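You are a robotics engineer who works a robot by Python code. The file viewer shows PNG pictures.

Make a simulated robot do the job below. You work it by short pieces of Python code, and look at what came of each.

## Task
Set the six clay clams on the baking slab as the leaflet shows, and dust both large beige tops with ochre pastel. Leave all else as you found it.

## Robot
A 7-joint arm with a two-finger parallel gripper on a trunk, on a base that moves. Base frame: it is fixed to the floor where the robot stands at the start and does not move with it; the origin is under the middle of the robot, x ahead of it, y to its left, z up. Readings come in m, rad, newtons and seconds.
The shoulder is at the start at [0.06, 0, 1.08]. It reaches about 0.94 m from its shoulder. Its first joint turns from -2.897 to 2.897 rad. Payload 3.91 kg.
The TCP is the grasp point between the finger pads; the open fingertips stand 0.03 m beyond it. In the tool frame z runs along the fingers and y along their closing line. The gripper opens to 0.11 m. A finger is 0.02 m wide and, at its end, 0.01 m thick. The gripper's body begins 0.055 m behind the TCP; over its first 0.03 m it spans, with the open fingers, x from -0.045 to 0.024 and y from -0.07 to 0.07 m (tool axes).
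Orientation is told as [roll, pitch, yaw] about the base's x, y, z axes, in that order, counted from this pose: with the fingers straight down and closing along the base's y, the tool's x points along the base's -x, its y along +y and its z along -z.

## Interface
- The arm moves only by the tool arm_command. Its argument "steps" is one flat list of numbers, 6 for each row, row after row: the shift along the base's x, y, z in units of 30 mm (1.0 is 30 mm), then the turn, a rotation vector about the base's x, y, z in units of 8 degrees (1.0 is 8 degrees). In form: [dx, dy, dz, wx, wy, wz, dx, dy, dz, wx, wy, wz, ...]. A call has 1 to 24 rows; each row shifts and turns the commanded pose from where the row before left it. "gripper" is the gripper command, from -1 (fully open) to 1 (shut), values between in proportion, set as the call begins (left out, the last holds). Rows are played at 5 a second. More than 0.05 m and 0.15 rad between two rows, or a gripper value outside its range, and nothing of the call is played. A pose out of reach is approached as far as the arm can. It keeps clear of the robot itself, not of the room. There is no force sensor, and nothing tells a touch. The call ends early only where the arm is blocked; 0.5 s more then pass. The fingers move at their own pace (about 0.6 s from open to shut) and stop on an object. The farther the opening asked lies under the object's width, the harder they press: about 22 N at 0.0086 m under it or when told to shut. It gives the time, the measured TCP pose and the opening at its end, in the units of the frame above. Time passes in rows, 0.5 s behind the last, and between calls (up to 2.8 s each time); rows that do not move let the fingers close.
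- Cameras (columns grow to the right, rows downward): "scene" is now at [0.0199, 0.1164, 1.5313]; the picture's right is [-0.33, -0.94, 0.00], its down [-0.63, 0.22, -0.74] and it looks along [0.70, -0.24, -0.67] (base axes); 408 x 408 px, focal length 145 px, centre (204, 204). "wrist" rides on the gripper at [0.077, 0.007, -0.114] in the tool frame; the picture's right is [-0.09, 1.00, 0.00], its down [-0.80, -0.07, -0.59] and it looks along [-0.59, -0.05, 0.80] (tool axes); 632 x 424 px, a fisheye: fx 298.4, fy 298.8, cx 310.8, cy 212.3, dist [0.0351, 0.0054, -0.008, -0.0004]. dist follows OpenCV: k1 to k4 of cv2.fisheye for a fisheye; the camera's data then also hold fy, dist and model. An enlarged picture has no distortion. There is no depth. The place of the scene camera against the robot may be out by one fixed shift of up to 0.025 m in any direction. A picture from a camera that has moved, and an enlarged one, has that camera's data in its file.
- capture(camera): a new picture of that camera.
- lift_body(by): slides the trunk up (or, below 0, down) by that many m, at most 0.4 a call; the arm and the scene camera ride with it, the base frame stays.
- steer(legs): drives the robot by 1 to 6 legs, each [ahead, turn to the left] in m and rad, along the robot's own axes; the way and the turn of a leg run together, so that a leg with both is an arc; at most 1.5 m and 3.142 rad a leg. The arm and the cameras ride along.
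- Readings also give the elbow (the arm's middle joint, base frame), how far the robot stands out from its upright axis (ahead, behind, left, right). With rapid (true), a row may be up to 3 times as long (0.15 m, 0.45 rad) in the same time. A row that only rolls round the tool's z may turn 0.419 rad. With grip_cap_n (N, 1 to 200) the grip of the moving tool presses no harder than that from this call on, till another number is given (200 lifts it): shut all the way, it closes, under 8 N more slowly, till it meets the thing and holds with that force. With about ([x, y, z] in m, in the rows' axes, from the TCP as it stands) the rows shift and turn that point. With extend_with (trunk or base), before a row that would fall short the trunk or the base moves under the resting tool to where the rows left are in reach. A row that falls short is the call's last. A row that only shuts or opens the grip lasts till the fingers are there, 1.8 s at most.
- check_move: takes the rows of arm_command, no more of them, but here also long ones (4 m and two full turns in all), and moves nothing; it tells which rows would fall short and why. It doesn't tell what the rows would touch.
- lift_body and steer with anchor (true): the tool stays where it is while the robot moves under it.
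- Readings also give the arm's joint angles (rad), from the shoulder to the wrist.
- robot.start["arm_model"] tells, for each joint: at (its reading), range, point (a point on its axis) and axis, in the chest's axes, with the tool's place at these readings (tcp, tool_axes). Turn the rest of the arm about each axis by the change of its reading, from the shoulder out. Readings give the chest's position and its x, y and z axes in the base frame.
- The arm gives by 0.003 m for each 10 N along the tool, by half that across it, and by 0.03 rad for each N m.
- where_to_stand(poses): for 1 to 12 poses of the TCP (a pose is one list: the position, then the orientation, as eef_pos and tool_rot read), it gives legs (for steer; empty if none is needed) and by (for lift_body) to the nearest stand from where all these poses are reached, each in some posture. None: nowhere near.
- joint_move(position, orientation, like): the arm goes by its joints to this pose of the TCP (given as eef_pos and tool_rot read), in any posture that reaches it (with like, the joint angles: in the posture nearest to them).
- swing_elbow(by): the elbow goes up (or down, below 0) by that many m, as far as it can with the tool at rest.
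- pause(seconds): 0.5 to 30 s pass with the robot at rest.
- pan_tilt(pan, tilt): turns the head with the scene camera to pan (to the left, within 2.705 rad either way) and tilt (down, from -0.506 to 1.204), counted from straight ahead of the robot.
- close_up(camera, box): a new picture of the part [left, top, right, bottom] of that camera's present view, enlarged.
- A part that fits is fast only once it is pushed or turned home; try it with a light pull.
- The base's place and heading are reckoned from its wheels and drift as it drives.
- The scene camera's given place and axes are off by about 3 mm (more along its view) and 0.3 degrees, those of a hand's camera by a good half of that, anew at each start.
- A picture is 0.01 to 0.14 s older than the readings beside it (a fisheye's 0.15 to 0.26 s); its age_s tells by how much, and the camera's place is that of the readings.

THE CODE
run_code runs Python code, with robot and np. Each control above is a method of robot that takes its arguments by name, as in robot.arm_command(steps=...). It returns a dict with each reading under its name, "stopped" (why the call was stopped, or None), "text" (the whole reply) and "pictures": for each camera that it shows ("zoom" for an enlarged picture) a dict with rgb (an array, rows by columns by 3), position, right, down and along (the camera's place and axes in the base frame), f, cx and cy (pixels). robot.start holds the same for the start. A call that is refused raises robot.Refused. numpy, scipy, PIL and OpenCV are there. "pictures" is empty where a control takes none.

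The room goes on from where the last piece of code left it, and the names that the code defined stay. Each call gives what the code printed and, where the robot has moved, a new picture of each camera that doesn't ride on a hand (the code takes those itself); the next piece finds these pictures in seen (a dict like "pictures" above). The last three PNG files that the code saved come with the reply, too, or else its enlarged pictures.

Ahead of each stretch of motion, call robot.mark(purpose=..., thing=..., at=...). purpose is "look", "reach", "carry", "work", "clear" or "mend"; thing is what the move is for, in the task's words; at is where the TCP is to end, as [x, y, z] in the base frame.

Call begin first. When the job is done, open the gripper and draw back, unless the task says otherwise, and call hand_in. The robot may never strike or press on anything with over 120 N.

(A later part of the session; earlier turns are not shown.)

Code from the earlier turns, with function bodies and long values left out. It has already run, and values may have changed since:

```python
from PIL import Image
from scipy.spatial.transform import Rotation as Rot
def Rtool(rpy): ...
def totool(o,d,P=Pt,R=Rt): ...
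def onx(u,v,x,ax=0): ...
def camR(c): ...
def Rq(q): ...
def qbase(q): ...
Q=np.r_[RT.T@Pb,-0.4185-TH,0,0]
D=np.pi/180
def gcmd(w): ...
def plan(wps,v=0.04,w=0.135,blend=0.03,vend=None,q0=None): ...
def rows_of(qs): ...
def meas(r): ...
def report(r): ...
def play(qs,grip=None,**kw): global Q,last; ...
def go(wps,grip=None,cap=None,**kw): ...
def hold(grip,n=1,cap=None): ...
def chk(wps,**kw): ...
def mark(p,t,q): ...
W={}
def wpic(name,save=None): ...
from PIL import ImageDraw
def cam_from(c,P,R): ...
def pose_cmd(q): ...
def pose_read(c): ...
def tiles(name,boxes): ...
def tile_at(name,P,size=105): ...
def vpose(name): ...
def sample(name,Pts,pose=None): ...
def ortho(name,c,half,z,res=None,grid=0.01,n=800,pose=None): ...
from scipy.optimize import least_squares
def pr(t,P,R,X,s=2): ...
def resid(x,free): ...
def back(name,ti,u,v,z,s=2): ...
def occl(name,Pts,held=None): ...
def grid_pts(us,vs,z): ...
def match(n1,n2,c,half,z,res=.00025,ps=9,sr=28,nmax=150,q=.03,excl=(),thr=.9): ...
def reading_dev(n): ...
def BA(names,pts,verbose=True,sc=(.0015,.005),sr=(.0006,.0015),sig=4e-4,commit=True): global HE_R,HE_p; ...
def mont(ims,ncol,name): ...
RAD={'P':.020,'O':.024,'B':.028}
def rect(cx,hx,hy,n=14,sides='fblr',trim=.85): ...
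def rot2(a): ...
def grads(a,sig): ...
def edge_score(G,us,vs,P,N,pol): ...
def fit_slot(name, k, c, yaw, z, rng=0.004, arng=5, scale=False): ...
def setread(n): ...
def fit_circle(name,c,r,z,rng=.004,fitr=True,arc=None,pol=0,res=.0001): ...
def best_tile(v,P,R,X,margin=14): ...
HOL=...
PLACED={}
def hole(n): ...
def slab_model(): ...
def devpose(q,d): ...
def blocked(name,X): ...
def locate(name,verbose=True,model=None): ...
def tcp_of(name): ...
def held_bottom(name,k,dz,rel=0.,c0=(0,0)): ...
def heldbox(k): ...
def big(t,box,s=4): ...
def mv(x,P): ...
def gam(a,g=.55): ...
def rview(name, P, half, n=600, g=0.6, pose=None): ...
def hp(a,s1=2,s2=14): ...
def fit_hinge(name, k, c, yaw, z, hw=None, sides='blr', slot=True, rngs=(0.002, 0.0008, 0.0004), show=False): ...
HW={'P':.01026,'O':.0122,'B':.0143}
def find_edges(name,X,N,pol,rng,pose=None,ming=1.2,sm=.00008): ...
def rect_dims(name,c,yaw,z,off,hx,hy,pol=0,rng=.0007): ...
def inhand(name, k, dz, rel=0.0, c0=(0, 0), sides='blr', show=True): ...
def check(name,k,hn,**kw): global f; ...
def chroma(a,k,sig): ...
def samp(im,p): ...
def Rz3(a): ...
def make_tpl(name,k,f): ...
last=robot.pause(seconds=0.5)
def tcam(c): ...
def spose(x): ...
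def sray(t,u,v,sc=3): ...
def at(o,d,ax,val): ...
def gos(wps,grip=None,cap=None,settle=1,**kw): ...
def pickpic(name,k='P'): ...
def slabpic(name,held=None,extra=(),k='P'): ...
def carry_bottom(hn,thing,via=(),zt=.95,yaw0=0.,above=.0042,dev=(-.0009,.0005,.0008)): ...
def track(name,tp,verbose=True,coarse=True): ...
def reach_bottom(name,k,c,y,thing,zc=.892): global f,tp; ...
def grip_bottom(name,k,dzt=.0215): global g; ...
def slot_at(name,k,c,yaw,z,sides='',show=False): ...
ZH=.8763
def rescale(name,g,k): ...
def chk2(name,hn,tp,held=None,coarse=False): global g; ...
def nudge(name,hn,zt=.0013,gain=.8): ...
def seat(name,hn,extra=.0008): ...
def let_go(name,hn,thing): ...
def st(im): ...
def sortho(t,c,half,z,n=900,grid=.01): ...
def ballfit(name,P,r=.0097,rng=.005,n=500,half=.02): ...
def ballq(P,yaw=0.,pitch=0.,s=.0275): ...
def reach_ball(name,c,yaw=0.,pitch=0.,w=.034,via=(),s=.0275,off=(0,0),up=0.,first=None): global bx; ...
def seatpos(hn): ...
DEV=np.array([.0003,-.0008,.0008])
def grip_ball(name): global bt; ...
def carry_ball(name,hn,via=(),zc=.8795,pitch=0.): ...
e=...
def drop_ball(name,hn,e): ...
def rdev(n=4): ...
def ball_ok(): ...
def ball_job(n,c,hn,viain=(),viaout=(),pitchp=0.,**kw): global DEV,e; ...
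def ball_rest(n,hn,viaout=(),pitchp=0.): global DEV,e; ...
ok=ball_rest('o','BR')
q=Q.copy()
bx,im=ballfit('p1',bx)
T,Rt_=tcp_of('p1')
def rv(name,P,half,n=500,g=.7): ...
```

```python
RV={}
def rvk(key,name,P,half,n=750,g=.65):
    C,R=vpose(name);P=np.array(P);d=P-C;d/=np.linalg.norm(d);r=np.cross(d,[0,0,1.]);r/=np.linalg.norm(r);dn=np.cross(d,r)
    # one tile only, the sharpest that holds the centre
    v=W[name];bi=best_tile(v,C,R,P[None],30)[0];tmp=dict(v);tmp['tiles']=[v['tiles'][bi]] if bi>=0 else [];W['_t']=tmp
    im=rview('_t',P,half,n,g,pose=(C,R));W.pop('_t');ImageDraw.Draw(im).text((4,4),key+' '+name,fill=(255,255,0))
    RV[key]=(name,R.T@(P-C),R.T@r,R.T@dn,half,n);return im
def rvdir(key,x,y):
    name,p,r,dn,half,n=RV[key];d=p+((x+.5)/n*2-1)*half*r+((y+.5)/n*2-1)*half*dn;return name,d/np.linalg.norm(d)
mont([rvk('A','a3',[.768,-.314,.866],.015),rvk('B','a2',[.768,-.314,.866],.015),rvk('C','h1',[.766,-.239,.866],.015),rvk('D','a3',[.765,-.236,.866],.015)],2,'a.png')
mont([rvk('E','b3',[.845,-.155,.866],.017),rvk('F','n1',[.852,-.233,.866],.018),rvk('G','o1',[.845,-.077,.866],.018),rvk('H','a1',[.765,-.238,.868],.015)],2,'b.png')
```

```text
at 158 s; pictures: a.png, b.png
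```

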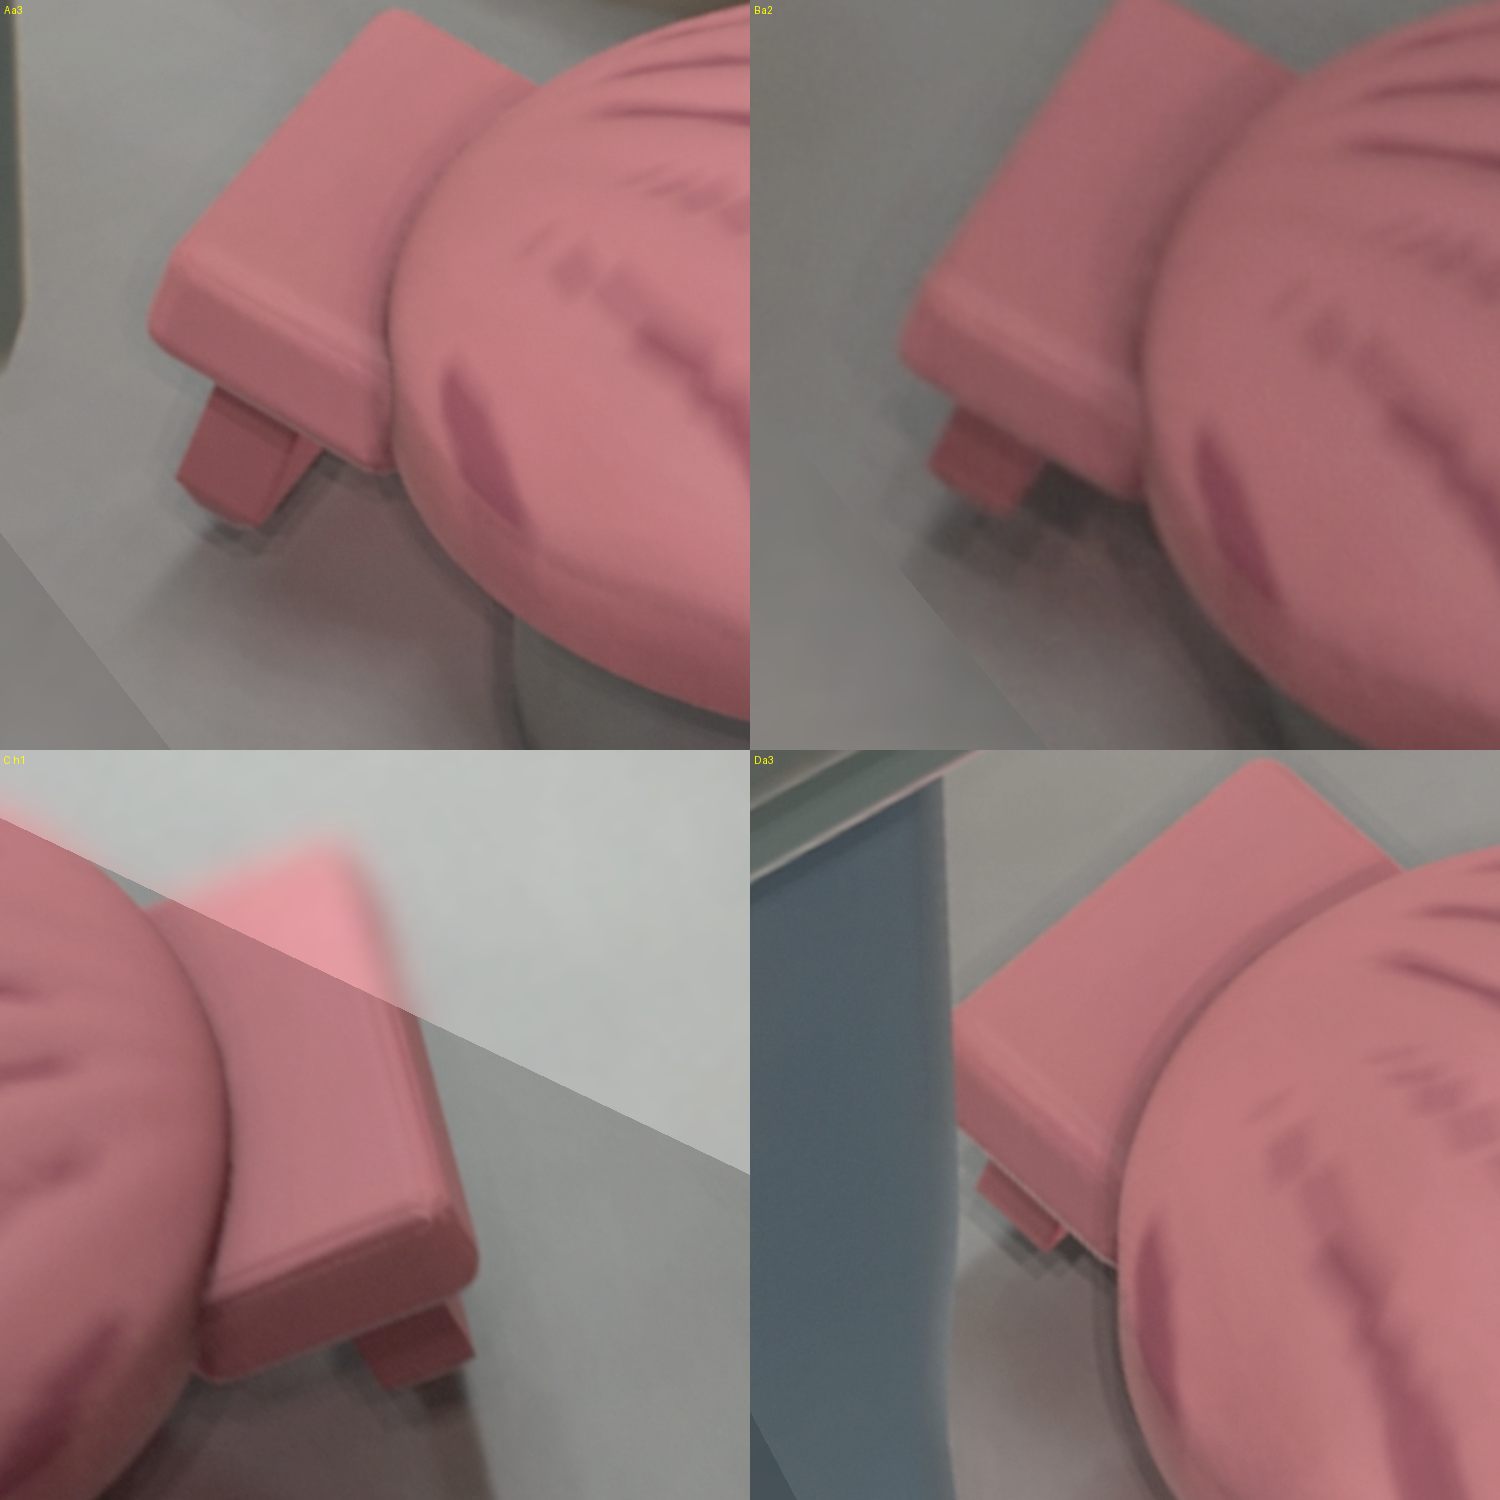

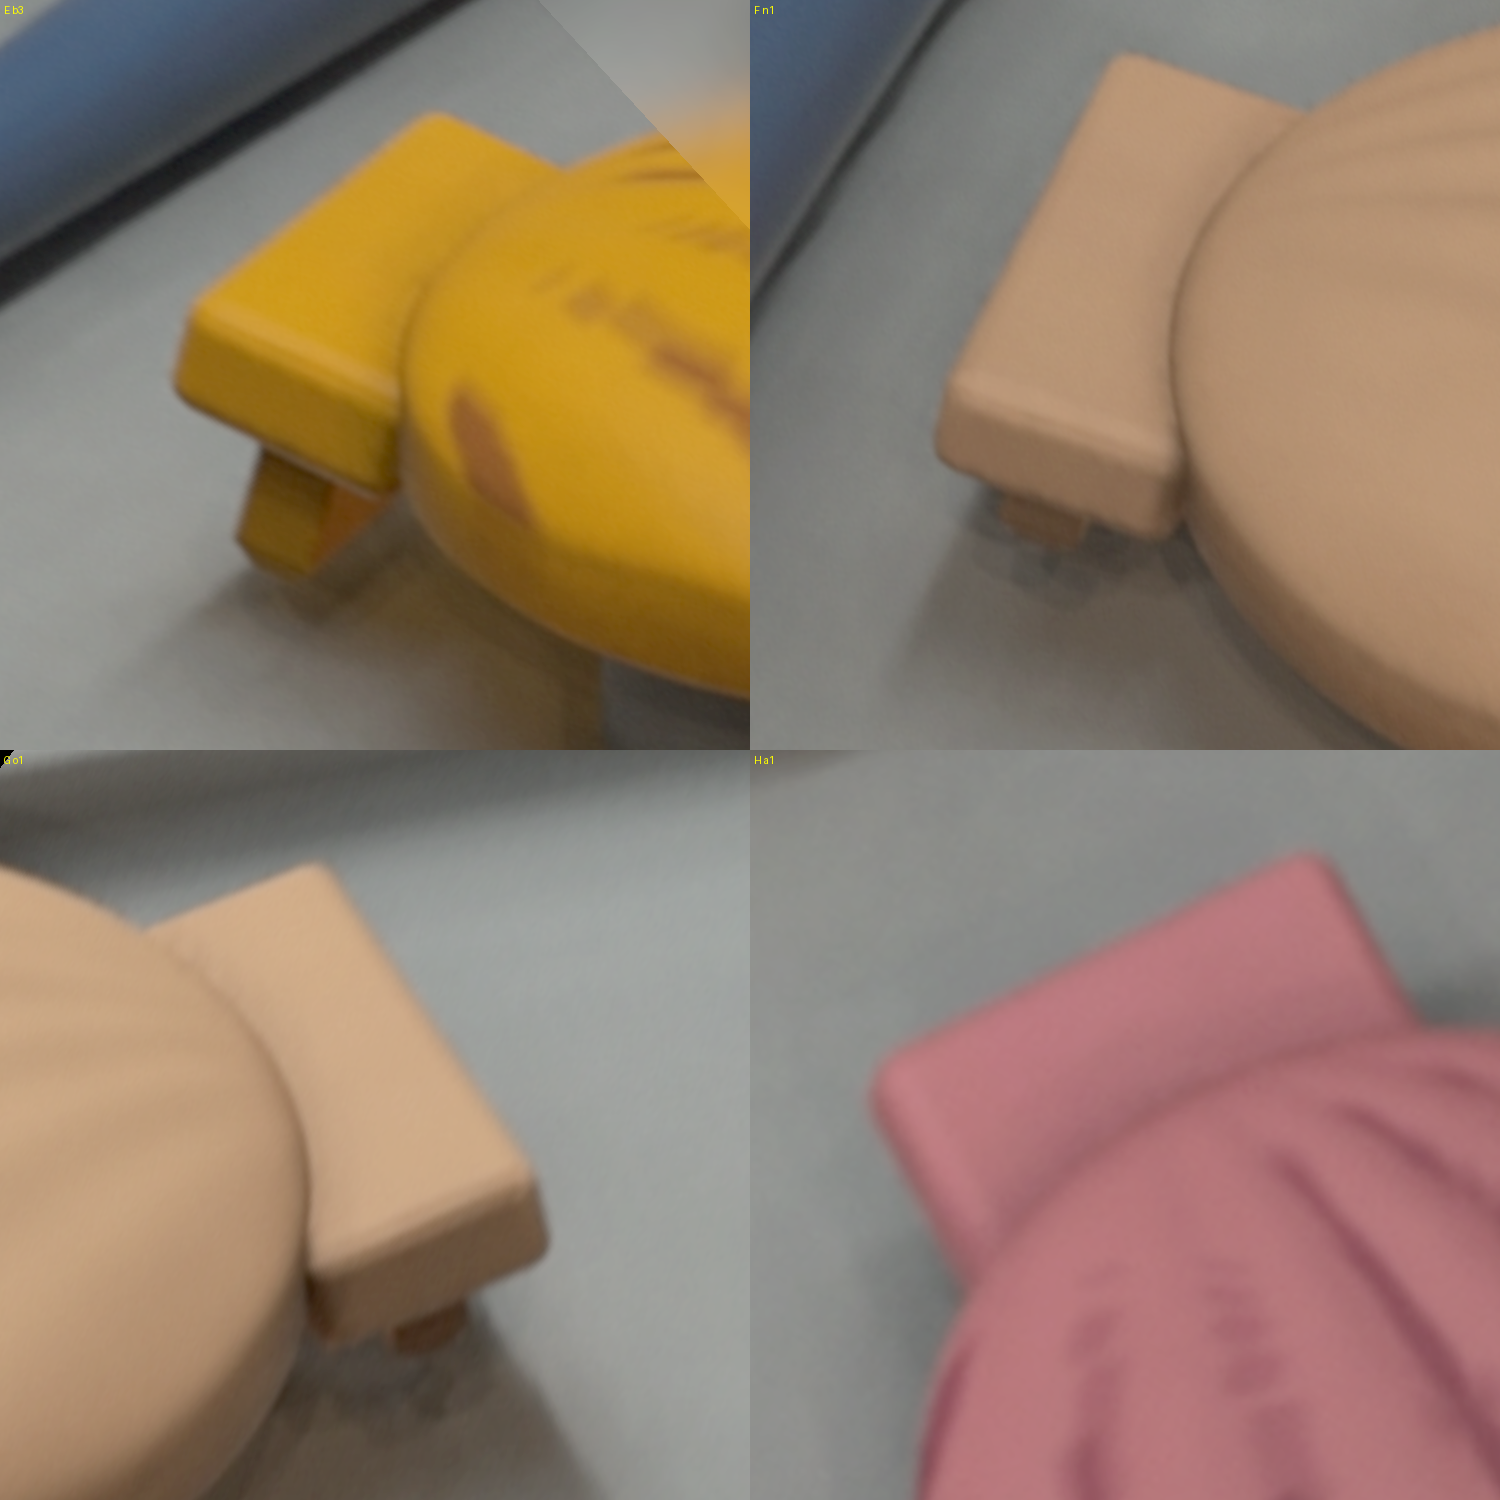

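```python
# plate frame: origin centre of underside, x to the back, y left, z up
def plate_line(e,hw,a,t,rho):
    sx={'b':1,'f':-1};sy={'l':1,'r':-1};zz={'t':t-rho,'u':rho}
    if e[0] in 'bf' and e[1] in 'tu': return np.array([sx[e[0]]*(a-rho),0,zz[e[1]]]),np.array([0,1.,0])
    if e[0] in 'lr' and e[1] in 'tu': return np.array([0,sy[e[0]]*(hw-rho),zz[e[1]]]),np.array([1.,0,0])
    return np.array([sx[e[0]]*(a-rho),sy[e[1]]*(hw-rho),t/2]),np.array([0,0,1.])
OBS=[('A','P2',(0,0),{'bt':[(190,237),(280,130),(370,25)],'rt':[(425,18),(530,82)],'bl':[(172,262),(152,315)],'lu':[(170,356),(205,378),(350,464)],'Tbl':[(214,388),(179,475)],'Tfl':[(298,435),(280,480)],'Cbl':[(177,478)]}),
('B','P2',(750,0),{'bt':[(935,272),(1030,135),(1110,12)],'rt':[(1190,10),(1290,70)],'bl':[(925,290),(903,340)],'lu':[(920,378),(950,400),(1105,490)],'Tbl':[(956,405),(929,463)],'Cbl':[(927,466)]}),
('C','P1',(0,750),{'bu':[(420,1020),(450,1140),(478,1245)],'lt':[(155,905)],'ru':[(240,1380),(340,1343),(455,1300)],'Tfr':[(356,1341),(379,1383)],'Tbr':[(446,1303),(474,1354)],'Cbr':[(476,1357)]}),
('D','P1',(750,750),{'bt':[(965,1000),(1100,885),(1245,768)],'rt':[(1295,772),(1395,865)],'lu':[(965,1132),(1100,1255)],'Tbl':[(990,1160),(977,1186)],'Cbl':[(975,1189)]}),
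('H','P1',(750,750),{'bt':[(900,1047),(1100,950),(1285,856)],'rt':[(1340,880),(1410,1005)],'lu':[(880,1130),(960,1275)]}),
('E','O1',(0,0),{'bt':[(205,292),(310,203),(420,118)],'rt':[(455,117),(555,164)],'bl':[(190,312),(174,375)],'lu':[(195,409),(255,440),(360,492)],'Tbl':[(262,452),(238,533)],'Tfl':[(332,490),(315,550)],'Cbl':[(235,538)]}),
('F','B2',(750,0),{'bt':[(958,365),(1035,212),(1110,65)],'rt':[(1145,56),(1295,108)],'bl':[(946,392),(935,440)],'lu':[(955,471),(995,487),(1135,538)],'Cbl':[(999,522)]}),
('G','B1',(0,750),{'bt':[(335,878),(430,1018),(525,1160)],'lt':[(160,925),(300,866)],'br':[(535,1180),(549,1235)],'ru':[(345,1344),(390,1325),(525,1268)]})]
OBJ={'P2':[.7675,-.3135,.866,3*D],'P1':[.7645,-.237,.866,3*D],'O1':[.845,-.155,.866,3*D],'B2':[.852,-.233,.866,3*D],'B1':[.845,-.077,.866,3*D]}
on=list(OBJ);vn=['a1','a2','a3','h1','b3','n1','o1'];vs_=dict(a1=.0003,a2=.0003,a3=.0003,h1=.002,b3=.001,n1=.0012,o1=.0012)
def Rplate(yaw,al): return Rz3(yaw)@Rot.from_euler('y',-al).as_matrix()
def fplate(x,raw=False):
    al=dict(zip('POB',x[:3]));a,t,rho,tx,L,dw=x[3:9];out=[]
    for key,ob,o,E in OBS:
        i=on.index(ob);p=x[9+4*i:13+4*i];k=ob[0];Ro=Rplate(p[3],al[k])
        for e,pts in E.items():
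            for (px,py) in pts:
                name,d=rvdir(key,px-o[0],py-o[1]);C,R=vpose(name);j=vn.index(name);C=C+x[29+3*j:32+3*j]
                c=Ro.T@(C-p[:3]);dd=Ro.T@(R@d)
                if e[0] in 'TC':
                    q=np.array([tx+{'b':.002,'f':-.002}[e[1]],{'l':.006,'r':-.006}[e[2]],-L])
                    if e[0]=='C':
                        w=np.cross(q-c,dd);out+=list(w/1e-4);continue
                    n=np.cross([0,0,1.],dd);out.append((q-c)@n/np.linalg.norm(n)/1e-4)
                else:
                    q,ax=plate_line(e,HW[k]+dw,a,t,rho);n=np.cross(ax,dd);n/=np.linalg.norm(n)
                    if n@(q-[0,0,t/2])<0: n=-n
                    out.append(((c-q)@n-rho)/1e-4)
    out+=[(rho-.0009)/.0002,dw/.0003]+[x[29+3*j+m]/vs_[n] for j,n in enumerate(vn) for m in range(3)]+[(x[12+4*i]-2.8*D)/(.5*D) for i in range(5)]
    return np.array(out)
x0=np.r_[20*D,16*D,13*D,.006,.005,.0009,0,.007,0,np.concatenate([OBJ[n] for n in on]),np.zeros(21)]
s=least_squares(fplate,x0,x_scale=np.r_[[.02]*3,[1e-3]*6,[1e-3,1e-3,1e-3,.02]*5,[1e-3]*21],loss='soft_l1');x=s.x;sd=np.sqrt(np.diag(np.linalg.inv(s.jac.T@s.jac)))
print('alpha',x[:3]/D,sd[:3]/D,'a,t,rho,tx,L,dw',x[3:9]*1e3,sd[3:9]*1e3,'rms',np.sqrt(np.mean(s.fun**2)))
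for i,n in enumerate(on): print(n,x[9+4*i:12+4*i],x[12+4*i]/D,sd[9+4*i:12+4*i]*1e3)
print((x[29:].reshape(-1,3)*1e3).round(1));XP=x.copy()
```

```text
code91:39: RuntimeWarning: invalid value encountered in sqrt
  s=least_squares(fplate,x0,x_scale=np.r_[[.02]*3,[1e-3]*6,[1e-3,1e-3,1e-3,.02]*5,[1e-3]*21],loss='soft_l1');x=s.x;sd=np.sqrt(np.diag(np.linalg.inv(s.jac.T@s.jac)))
alpha [19.8326 14.9841 12.6495] [0.4367 0.5704 0.4919] a,t,rho,tx,L,dw [ 8.3938  5.937   0.9127  3.5559  8.8734 -0.2274] [   nan 0.2228 0.1914    nan 0.1383 0.0767] rms 0.5244839509242796
P2 [ 0.7684 -0.3186  0.8655] 3.3192126988230064 [nan nan nan]
P1 [ 0.7632 -0.2397  0.8662] 3.345003825202064 [nan nan nan]
O1 [ 0.8428 -0.1576  0.8653] 3.194892115720156 [nan nan nan]
B2 [ 0.8497 -0.2342  0.8671] 3.3810311373387933 [nan nan nan]
B1 [ 0.8407 -0.0769  0.8648] 3.2679879651225154 [nan nan nan]
[[-0.2 -0.2 -0. ]
 [ 0.2 -0.   0.2]
 [-0.   0.3 -0.1]
 [ 2.5  0.9  0.4]
 [-0.  -0.   0. ]
 [ 0.  -0.  -0. ]
 [-0.  -0.  -0. ]]
at 158 s; pictures: none, as the robot has not moved
```

```python
def fplate2(x):
    al=dict(zip('POB',x[:3]));dal,t,rho,tx,L,dw=x[3:9];a=.0062;thx,thy=x[-2:];out=[]
    Rt2=Rot.from_euler('y',-dal).as_matrix()
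    for key,ob,o,E in OBS:
        i=on.index(ob);p=x[9+4*i:13+4*i];k=ob[0];Ro=Rplate(p[3],al[k])
        for e,pts in E.items():
            for (px,py) in pts:
                name,d=rvdir(key,px-o[0],py-o[1]);C,R=vpose(name);j=vn.index(name);C=C+x[29+3*j:32+3*j]
                c=Ro.T@(C-p[:3]);dd=Ro.T@(R@d)
                if e[0] in 'TC':
                    q=np.array([tx,0,-L])+Rt2@np.array([{'b':thx,'f':-thx}[e[1]],{'l':thy,'r':-thy}[e[2]],0])
                    if e[0]=='C': out+=list(np.cross(q-c,dd)/1e-4);continue
                    n=np.cross(Rt2[:,2],dd);out.append((q-c)@n/np.linalg.norm(n)/1e-4)
                else:
                    q,ax=plate_line(e,HW[k]+dw,a,t,rho);n=np.cross(ax,dd);n/=np.linalg.norm(n)
                    if n@(q-[0,0,t/2])<0: n=-n
                    out.append(((c-q)@n-rho)/1e-4)
    out+=[(rho-.0009)/.0002,dw/.0003,(thx-.002)/.0005,(thy-.006)/THY]+[x[29+3*j+m]/vs_[n] for j,n in enumerate(vn) for m in range(3)]+[(x[12+4*i]-2.8*D)/(.5*D) for i in range(5)]
    return np.array(out)
for THY in(.002,.00005):
    x0=np.r_[XP,.002,.006];x0[3]=0;x0[6]=.0014;x0[9:29:4]+=.002
    s=least_squares(fplate2,x0,x_scale=np.r_[[.02]*4,[1e-3]*5,[1e-3,1e-3,1e-3,.02]*5,[1e-3]*23],loss='soft_l1');x=s.x;sd=np.sqrt(np.diag(np.linalg.inv(s.jac.T@s.jac)))
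    print('alpha,dal',x[:4]/D,sd[:4]/D,'t,rho,tx,L,dw',x[4:9]*1e3,sd[4:9]*1e3,'tab',x[-2:]*1e3,sd[-2:]*1e3,'rms',np.sqrt(np.mean(s.fun**2)))
for i,n in enumerate(on): print(n,x[9+4*i:12+4*i],x[12+4*i]/D,sd[9+4*i:12+4*i]*1e3)
XP2=x.copy()
def rvproj(key,X,dC=np.zeros(3)):
    name,p,r,dn,half,n=RV[key];C,R=vpose(name);d=(X-C-dC)@R;d=d*(p@p/(d@p))[:,None]-p
    return np.c_[(d@r/half+1)*n/2,(d@dn/half+1)*n/2]
def boxlines(x0,x1,hy,z0,z1):
    V_=np.array([[x,y,z] for x in(x0,x1) for y in(-hy,hy) for z in(z0,z1)]);return [(V_[i],V_[j]) for i in range(8) for j in range(i) if bin(i^j).count('1')==1]
ims=[]
for key,ob,P,half in[('A','P2',[.768,-.314,.866],.015),('C','P1',[.766,-.239,.866],.015),('E','O1',[.845,-.155,.866],.017),('G','B1',[.845,-.077,.866],.018)]:
    name=RV[key][0];im=rvk(key,name,P,half);d=ImageDraw.Draw(im);i=on.index(ob);p=x[9+4*i:13+4*i];Ro=Rplate(p[3],dict(zip('POB',x[:3]))[ob[0]]);j=vn.index(name)
    tx,L=x[6],x[7]
    for a_,b_ in boxlines(-.0062,.0062,HW[ob[0]]+x[8],0,x[4])+boxlines(tx-.002,tx+.002,.006,-L,0)+boxlines(tx-.0008,tx+.0008,.0048,-L-.0015,-L-.0015):
        q=rvproj(key,p[:3]+np.array([a_,b_])@Ro.T,x[29+3*j:32+3*j]);d.line([tuple(q[0]),tuple(q[1])],fill=(0,255,0))
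    ims.append(im)
mont(ims,2,'a.png')
```

```text
alpha,dal [20.2628 15.4812 12.9836 -1.03  ] [0.4839 0.6136 0.503  0.8949] t,rho,tx,L,dw [ 5.8429  0.9233  1.32    8.9011 -0.2526] [0.2307 0.194  0.1109 0.2042 0.0783] tab [1.9441 5.8805] [0.0359 0.1779] rms 0.4683294580352982
alpha,dal [20.2645 15.3838 12.9784 -1.0088] [0.4864 0.5972 0.5043 0.8992] t,rho,tx,L,dw [ 5.8178  0.9077  1.3116  8.808  -0.2447] [0.2258 0.1909 0.1099 0.1462 0.077 ] tab [1.9421 5.9911] [0.0359 0.0492] rms 0.47282297634007164
P2 [ 0.7698 -0.3173  0.8673] 3.4638409195834807 [0.7782 1.2841 1.2284]
P1 [ 0.7649 -0.2393  0.8676] 3.3560299084735536 [0.5978 0.518  0.9779]
O1 [ 0.8438 -0.1555  0.867 ] 3.356876731948192 [1.8129 2.727  1.7109]
B2 [ 0.8515 -0.2333  0.8683] 3.4453811475645146 [1.2812 1.6612 1.5358]
B1 [ 0.8426 -0.0776  0.8659] 3.207901087516021 [1.2653 1.6681 1.5114]
at 158 s; pictures: a.png
```

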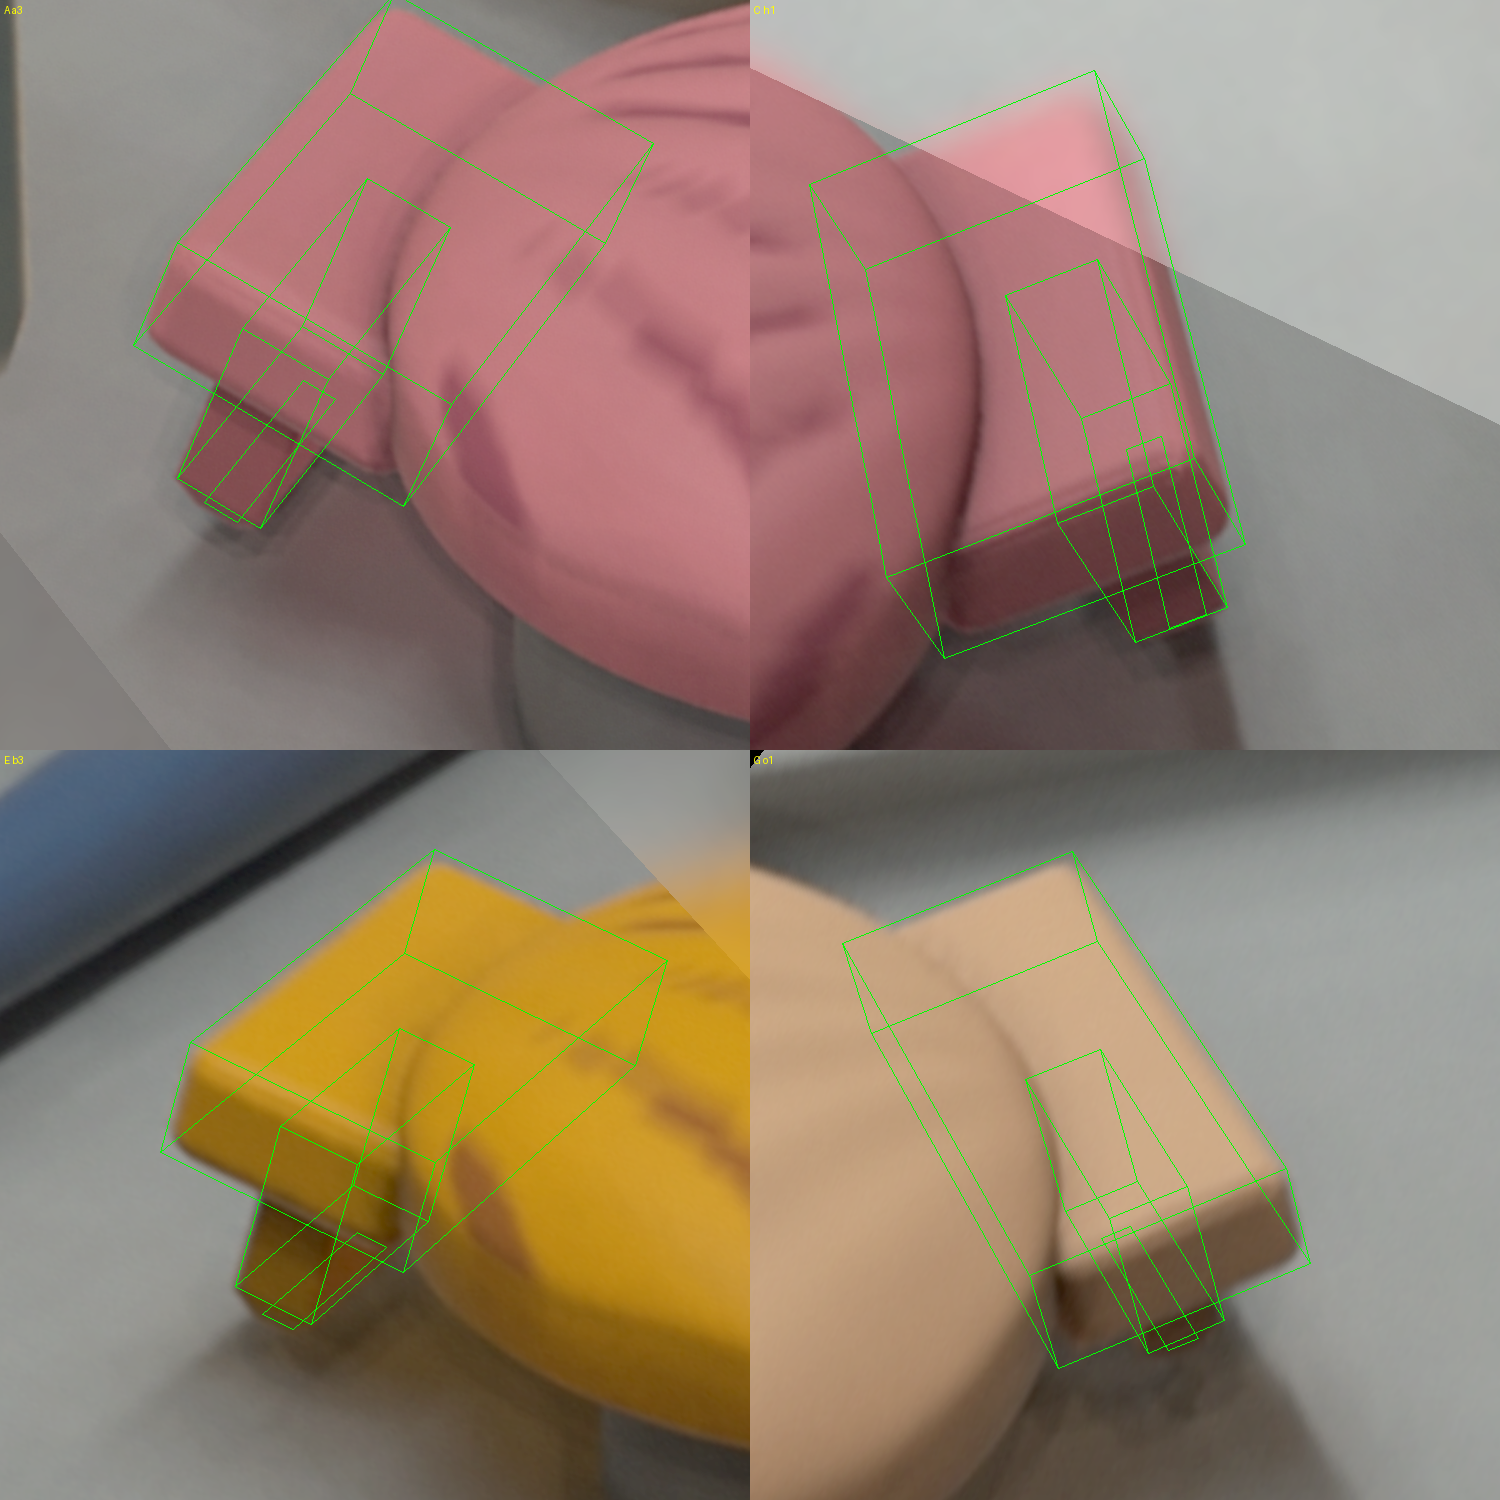

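```python
ALPHA={'P':20.0*D,'O':15.3*D,'B':12.8*D};PB=.00495;PT=.00585;RHO=.0009;PHW={k:HW[k]-.00025 for k in HW};TABL=.0104
ims=[]
for hn,views in dict(FL=['k4','l4','n4','o4'],BL=['l4','n4'],FM=['m4','l4','n4','o4'],BM=['n4','o4'],BR=['o4'],FR=['p4','o4','n4']).items():
    k=HOL[hn][2];p=PLACED[hn]
    for i,nm in enumerate(views):
        try:
            f5=slot_at(nm,k,p['c'],p['yaw'],ZH,sides='blr' if i==0 else 'b',show=i==0)
            print(hn,nm,'slot-hole',((f5['slot']-hole(hn))*1e3).round(2),'yaw %.2f'%(f5['yaw']/D),'n',f5['n'],'| was',((p['c']+rot2(p['yaw'])@[RAD[k]+.005,0]-hole(hn))*1e3).round(2),round(p['yaw']/D,2))
            if i==0: ims.append(f5['im']);p['new']=f5
        except Exception as ex: print(hn,nm,'failed',ex)
mont(ims,3,'a.png')
def top_lines(k):
    return [plate_line(e,PHW[k],PB,PT,RHO) for e in('bt','lt','rt')]
def plate_pts(C,o,Ro,k,edges=('bt','lt','rt'),xr=(-.0005,.0036)):
    # silhouette points and outward normals of the plate's rounded edges
    c=Ro.T@(C-o);X=[];N=[];E=[]
    for e in edges:
        q,ax=plate_line(e,PHW[k],PB,PT,RHO)
        for s_ in(np.linspace(-.8,.8,24)*PHW[k] if e[0]=='b' else np.linspace(*xr,10)):
            p=q+ax*s_;n=np.cross(ax,p-c);n/=np.linalg.norm(n)
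            if n@(q-[0,0,PT/2])<0: n=-n
            X.append(p+RHO*n);N.append(n);E.append(e)
    return np.array(X),np.array(N),np.array(E)
TOPS={'B1':[.8435,-.0776],'O1':[.8450,-.1555],'B2':[.8522,-.2333],'O2':[.8545,-.3115],'P1':[.7660,-.2393],'P2':[.7708,-.3173]}
ims=[]
for n,nm in(('B1','n1'),('O1','o1'),('B2','o1'),('O2','o1'),('P1','a1'),('P2','a3')):
    o=np.r_[TOPS[n],.8675];Ro=Rplate(3.3*D,ALPHA[n[0]]);key='t';im=rvk(key,nm,o+[0,0,.003],.02,n=500);d=ImageDraw.Draw(im)
    for a_,b_ in boxlines(-.0062,PB,PHW[n[0]],0,PT):
        q=rvproj(key,o+np.array([a_,b_])@Ro.T);d.line([tuple(q[0]),tuple(q[1])],fill=(0,255,0))
    ims.append(im)
mont(ims,3,'b.png')
```

```text
FL k4 slot-hole [33.65 -0.28] yaw 0.40 n 82 | was [33.8  -0.45] 0.17
FL l4 slot-hole [33.59 -0.39] yaw 0.05 n 62 | was [33.8  -0.45] 0.17
FL n4 slot-hole [33.6  -0.49] yaw 0.07 n 62 | was [33.8  -0.45] 0.17
FL o4 slot-hole [33.71 -0.39] yaw 0.28 n 62 | was [33.8  -0.45] 0.17
BL l4 slot-hole [29.66  0.03] yaw 0.55 n 82 | was [29.89 -0.1 ] 0.34
BL n4 slot-hole [29.68 -0.04] yaw 0.41 n 62 | was [29.89 -0.1 ] 0.34
FM m4 slot-hole [25.79  0.31] yaw 0.07 n 90 | was [25.84  0.33] 0.0
FM l4 slot-hole [25.7  0.3] yaw -0.15 n 62 | was [25.84  0.33] 0.0
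FM n4 slot-hole [25.53  0.16] yaw -0.13 n 62 | was [25.84  0.33] 0.0
FM o4 slot-hole [25.71  0.24] yaw -0.24 n 62 | was [25.84  0.33] 0.0
BM n4 slot-hole [31.92 -0.31] yaw -0.06 n 82 | was [32.13 -0.25] -0.15
BM o4 slot-hole [31.99 -0.29] yaw -0.11 n 62 | was [32.13 -0.25] -0.15
BR o4 slot-hole [25.18 -0.45] yaw -1.26 n 87 | was [25.6  -1.07] -0.45
FR p4 slot-hole [28.06  0.76] yaw 0.63 n 84 | was [28.17  0.86] 0.5
FR o4 slot-hole [27.87  0.84] yaw 0.44 n 62 | was [28.17  0.86] 0.5
FR n4 slot-hole [27.89  0.97] yaw 0.50 n 62 | was [28.17  0.86] 0.5
at 158 s; pictures: a.png, b.png
```

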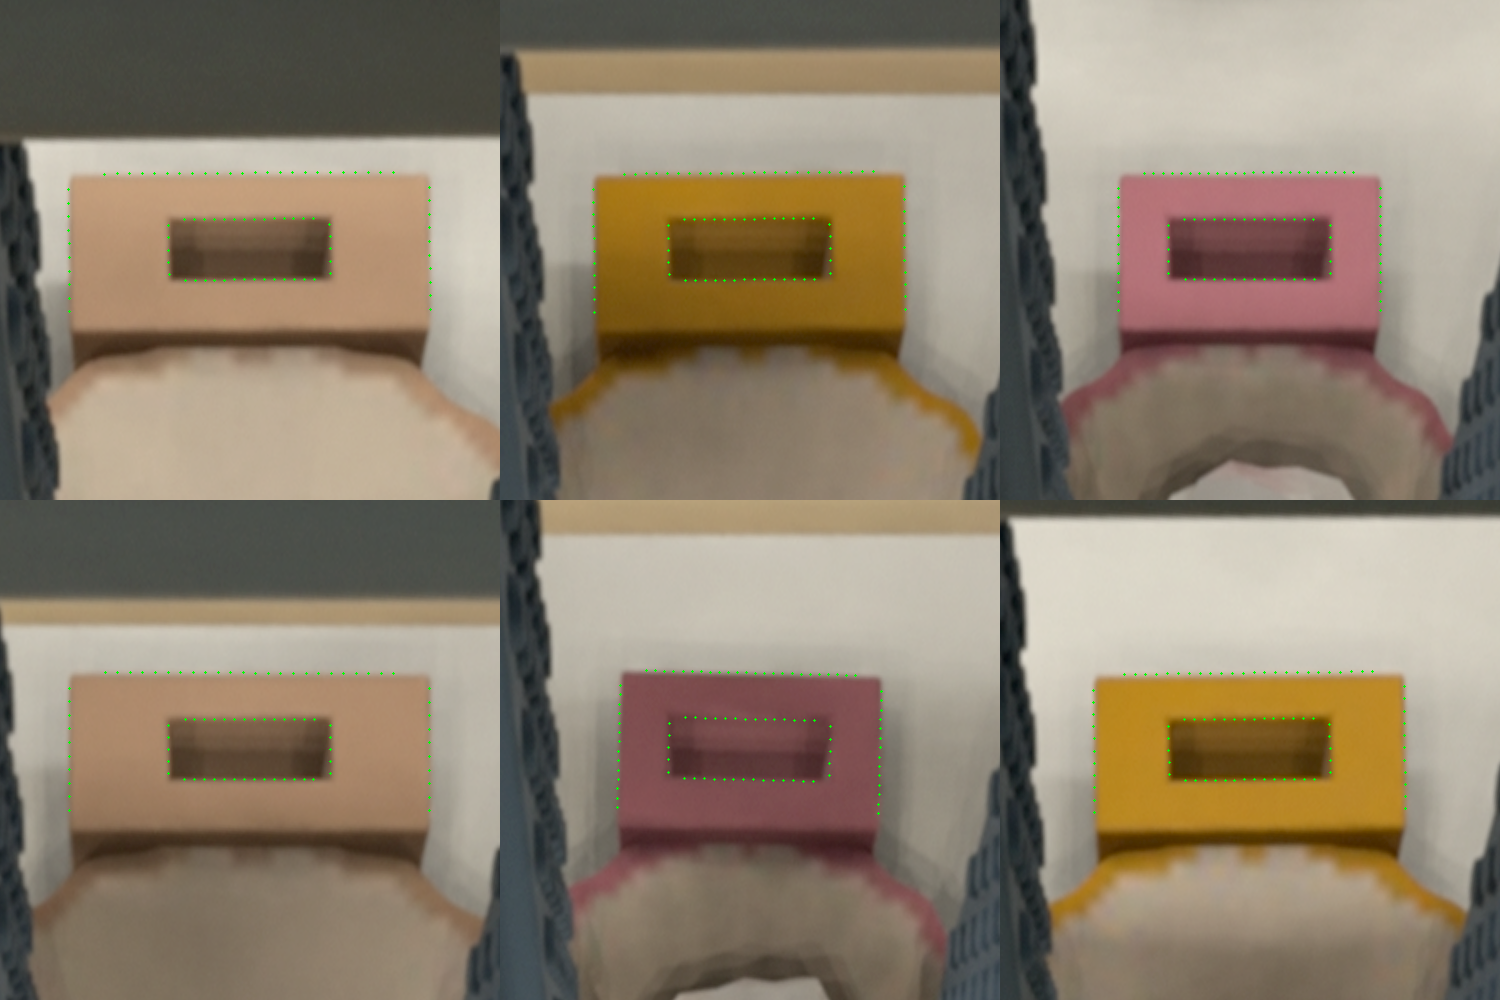

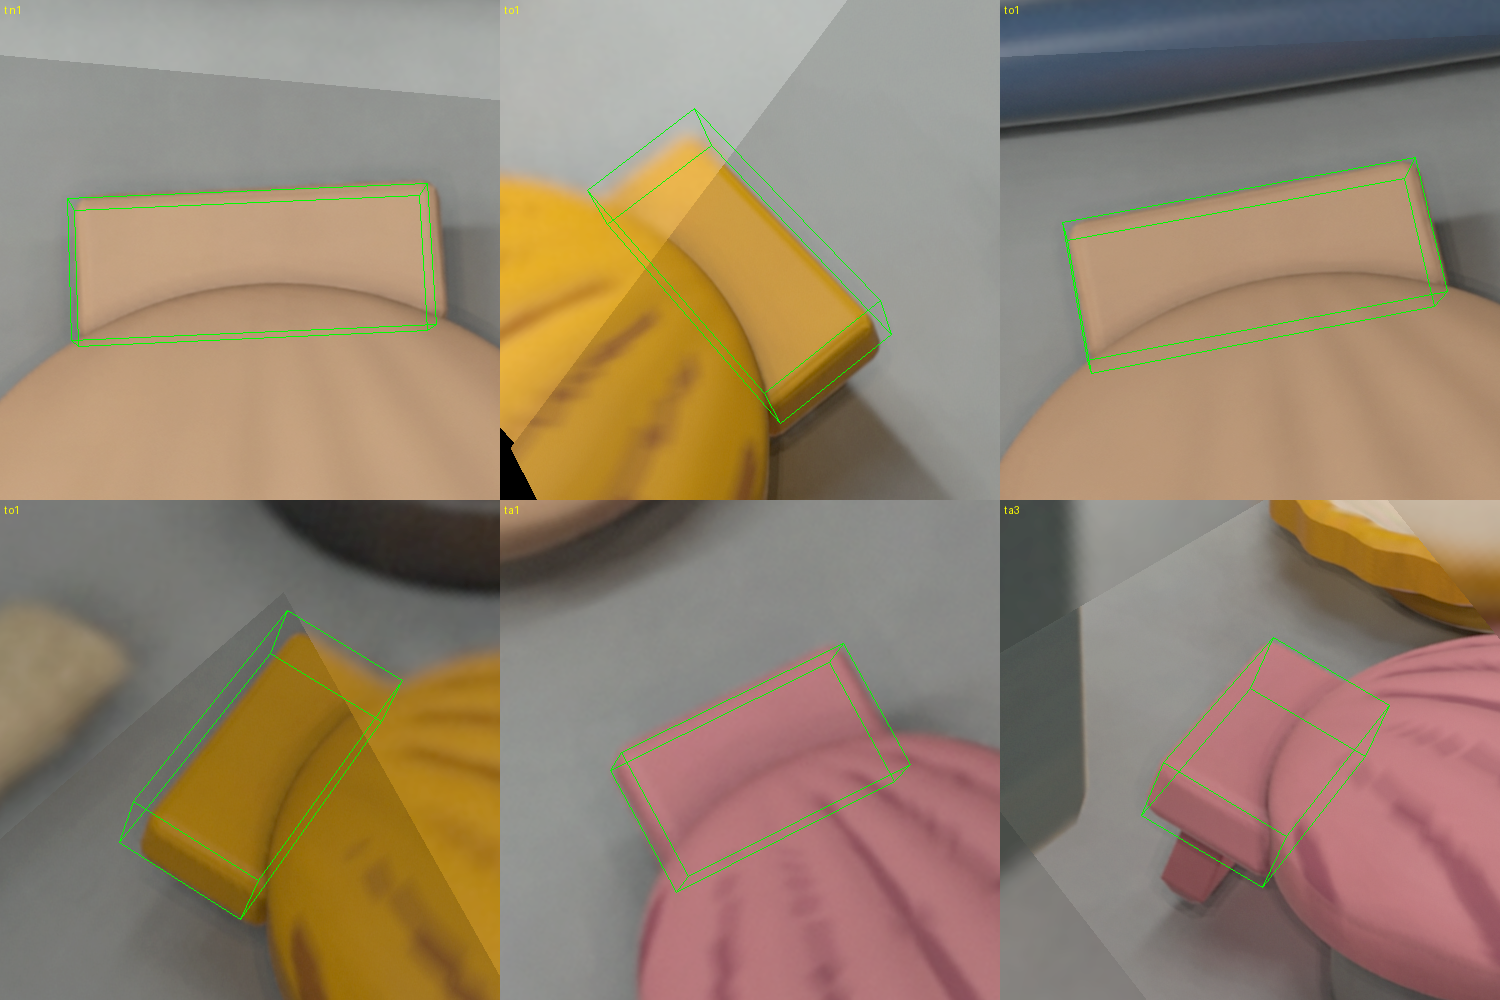

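```python
import inspect
from PIL import Image, ImageDraw
print({k:(v[0]) for k,v in RV.items()})
ims=[]
for n in ['k1','l1','m1','n1','o1','p1']:
    print(n,W[n]['Q'][:3],W[n]['Q'][3:]/D,len(W[n].get('tiles',[])))
    ims.append(gam(W[n]['rgb'],.75))
mont(ims,2,'a.png')
im=ortho('m1',[.82,-.22],(.12,.22),.868,n=1500,grid=.02)[0];im.save('b.png')
ims=[]
for key in list(RV)[:6]:
    name,p,r,dn,half,n=RV[key];C,R=vpose(name);ims.append(rview(name,C+R@p,half*1.6,500,.65))
mont(ims,3,'c.png')
```

```text
{'A': 'a3', 'B': 'a2', 'C': 'h1', 'D': 'a3', 'E': 'b3', 'F': 'n1', 'G': 'o1', 'H': 'a1', 't': 'a3'}
k1 [ 0.7445 -0.1025  0.892 ] [0. 0. 0.] 1
l1 [ 0.6974 -0.1676  0.892 ] [0. 0. 0.] 1
m1 [ 0.7243 -0.0526  0.892 ] [-88.   0.   0.] 1
n1 [ 0.8862 -0.0828  0.8917] [ 0. -8.  0.] 8
o1 [ 0.8999 -0.2307  0.8914] [  0. -16.   0.] 12
p1 [ 0.6514 -0.397   0.8935] [0. 0. 0.] 1
at 158 s; pictures: a.png, b.png, c.png
```

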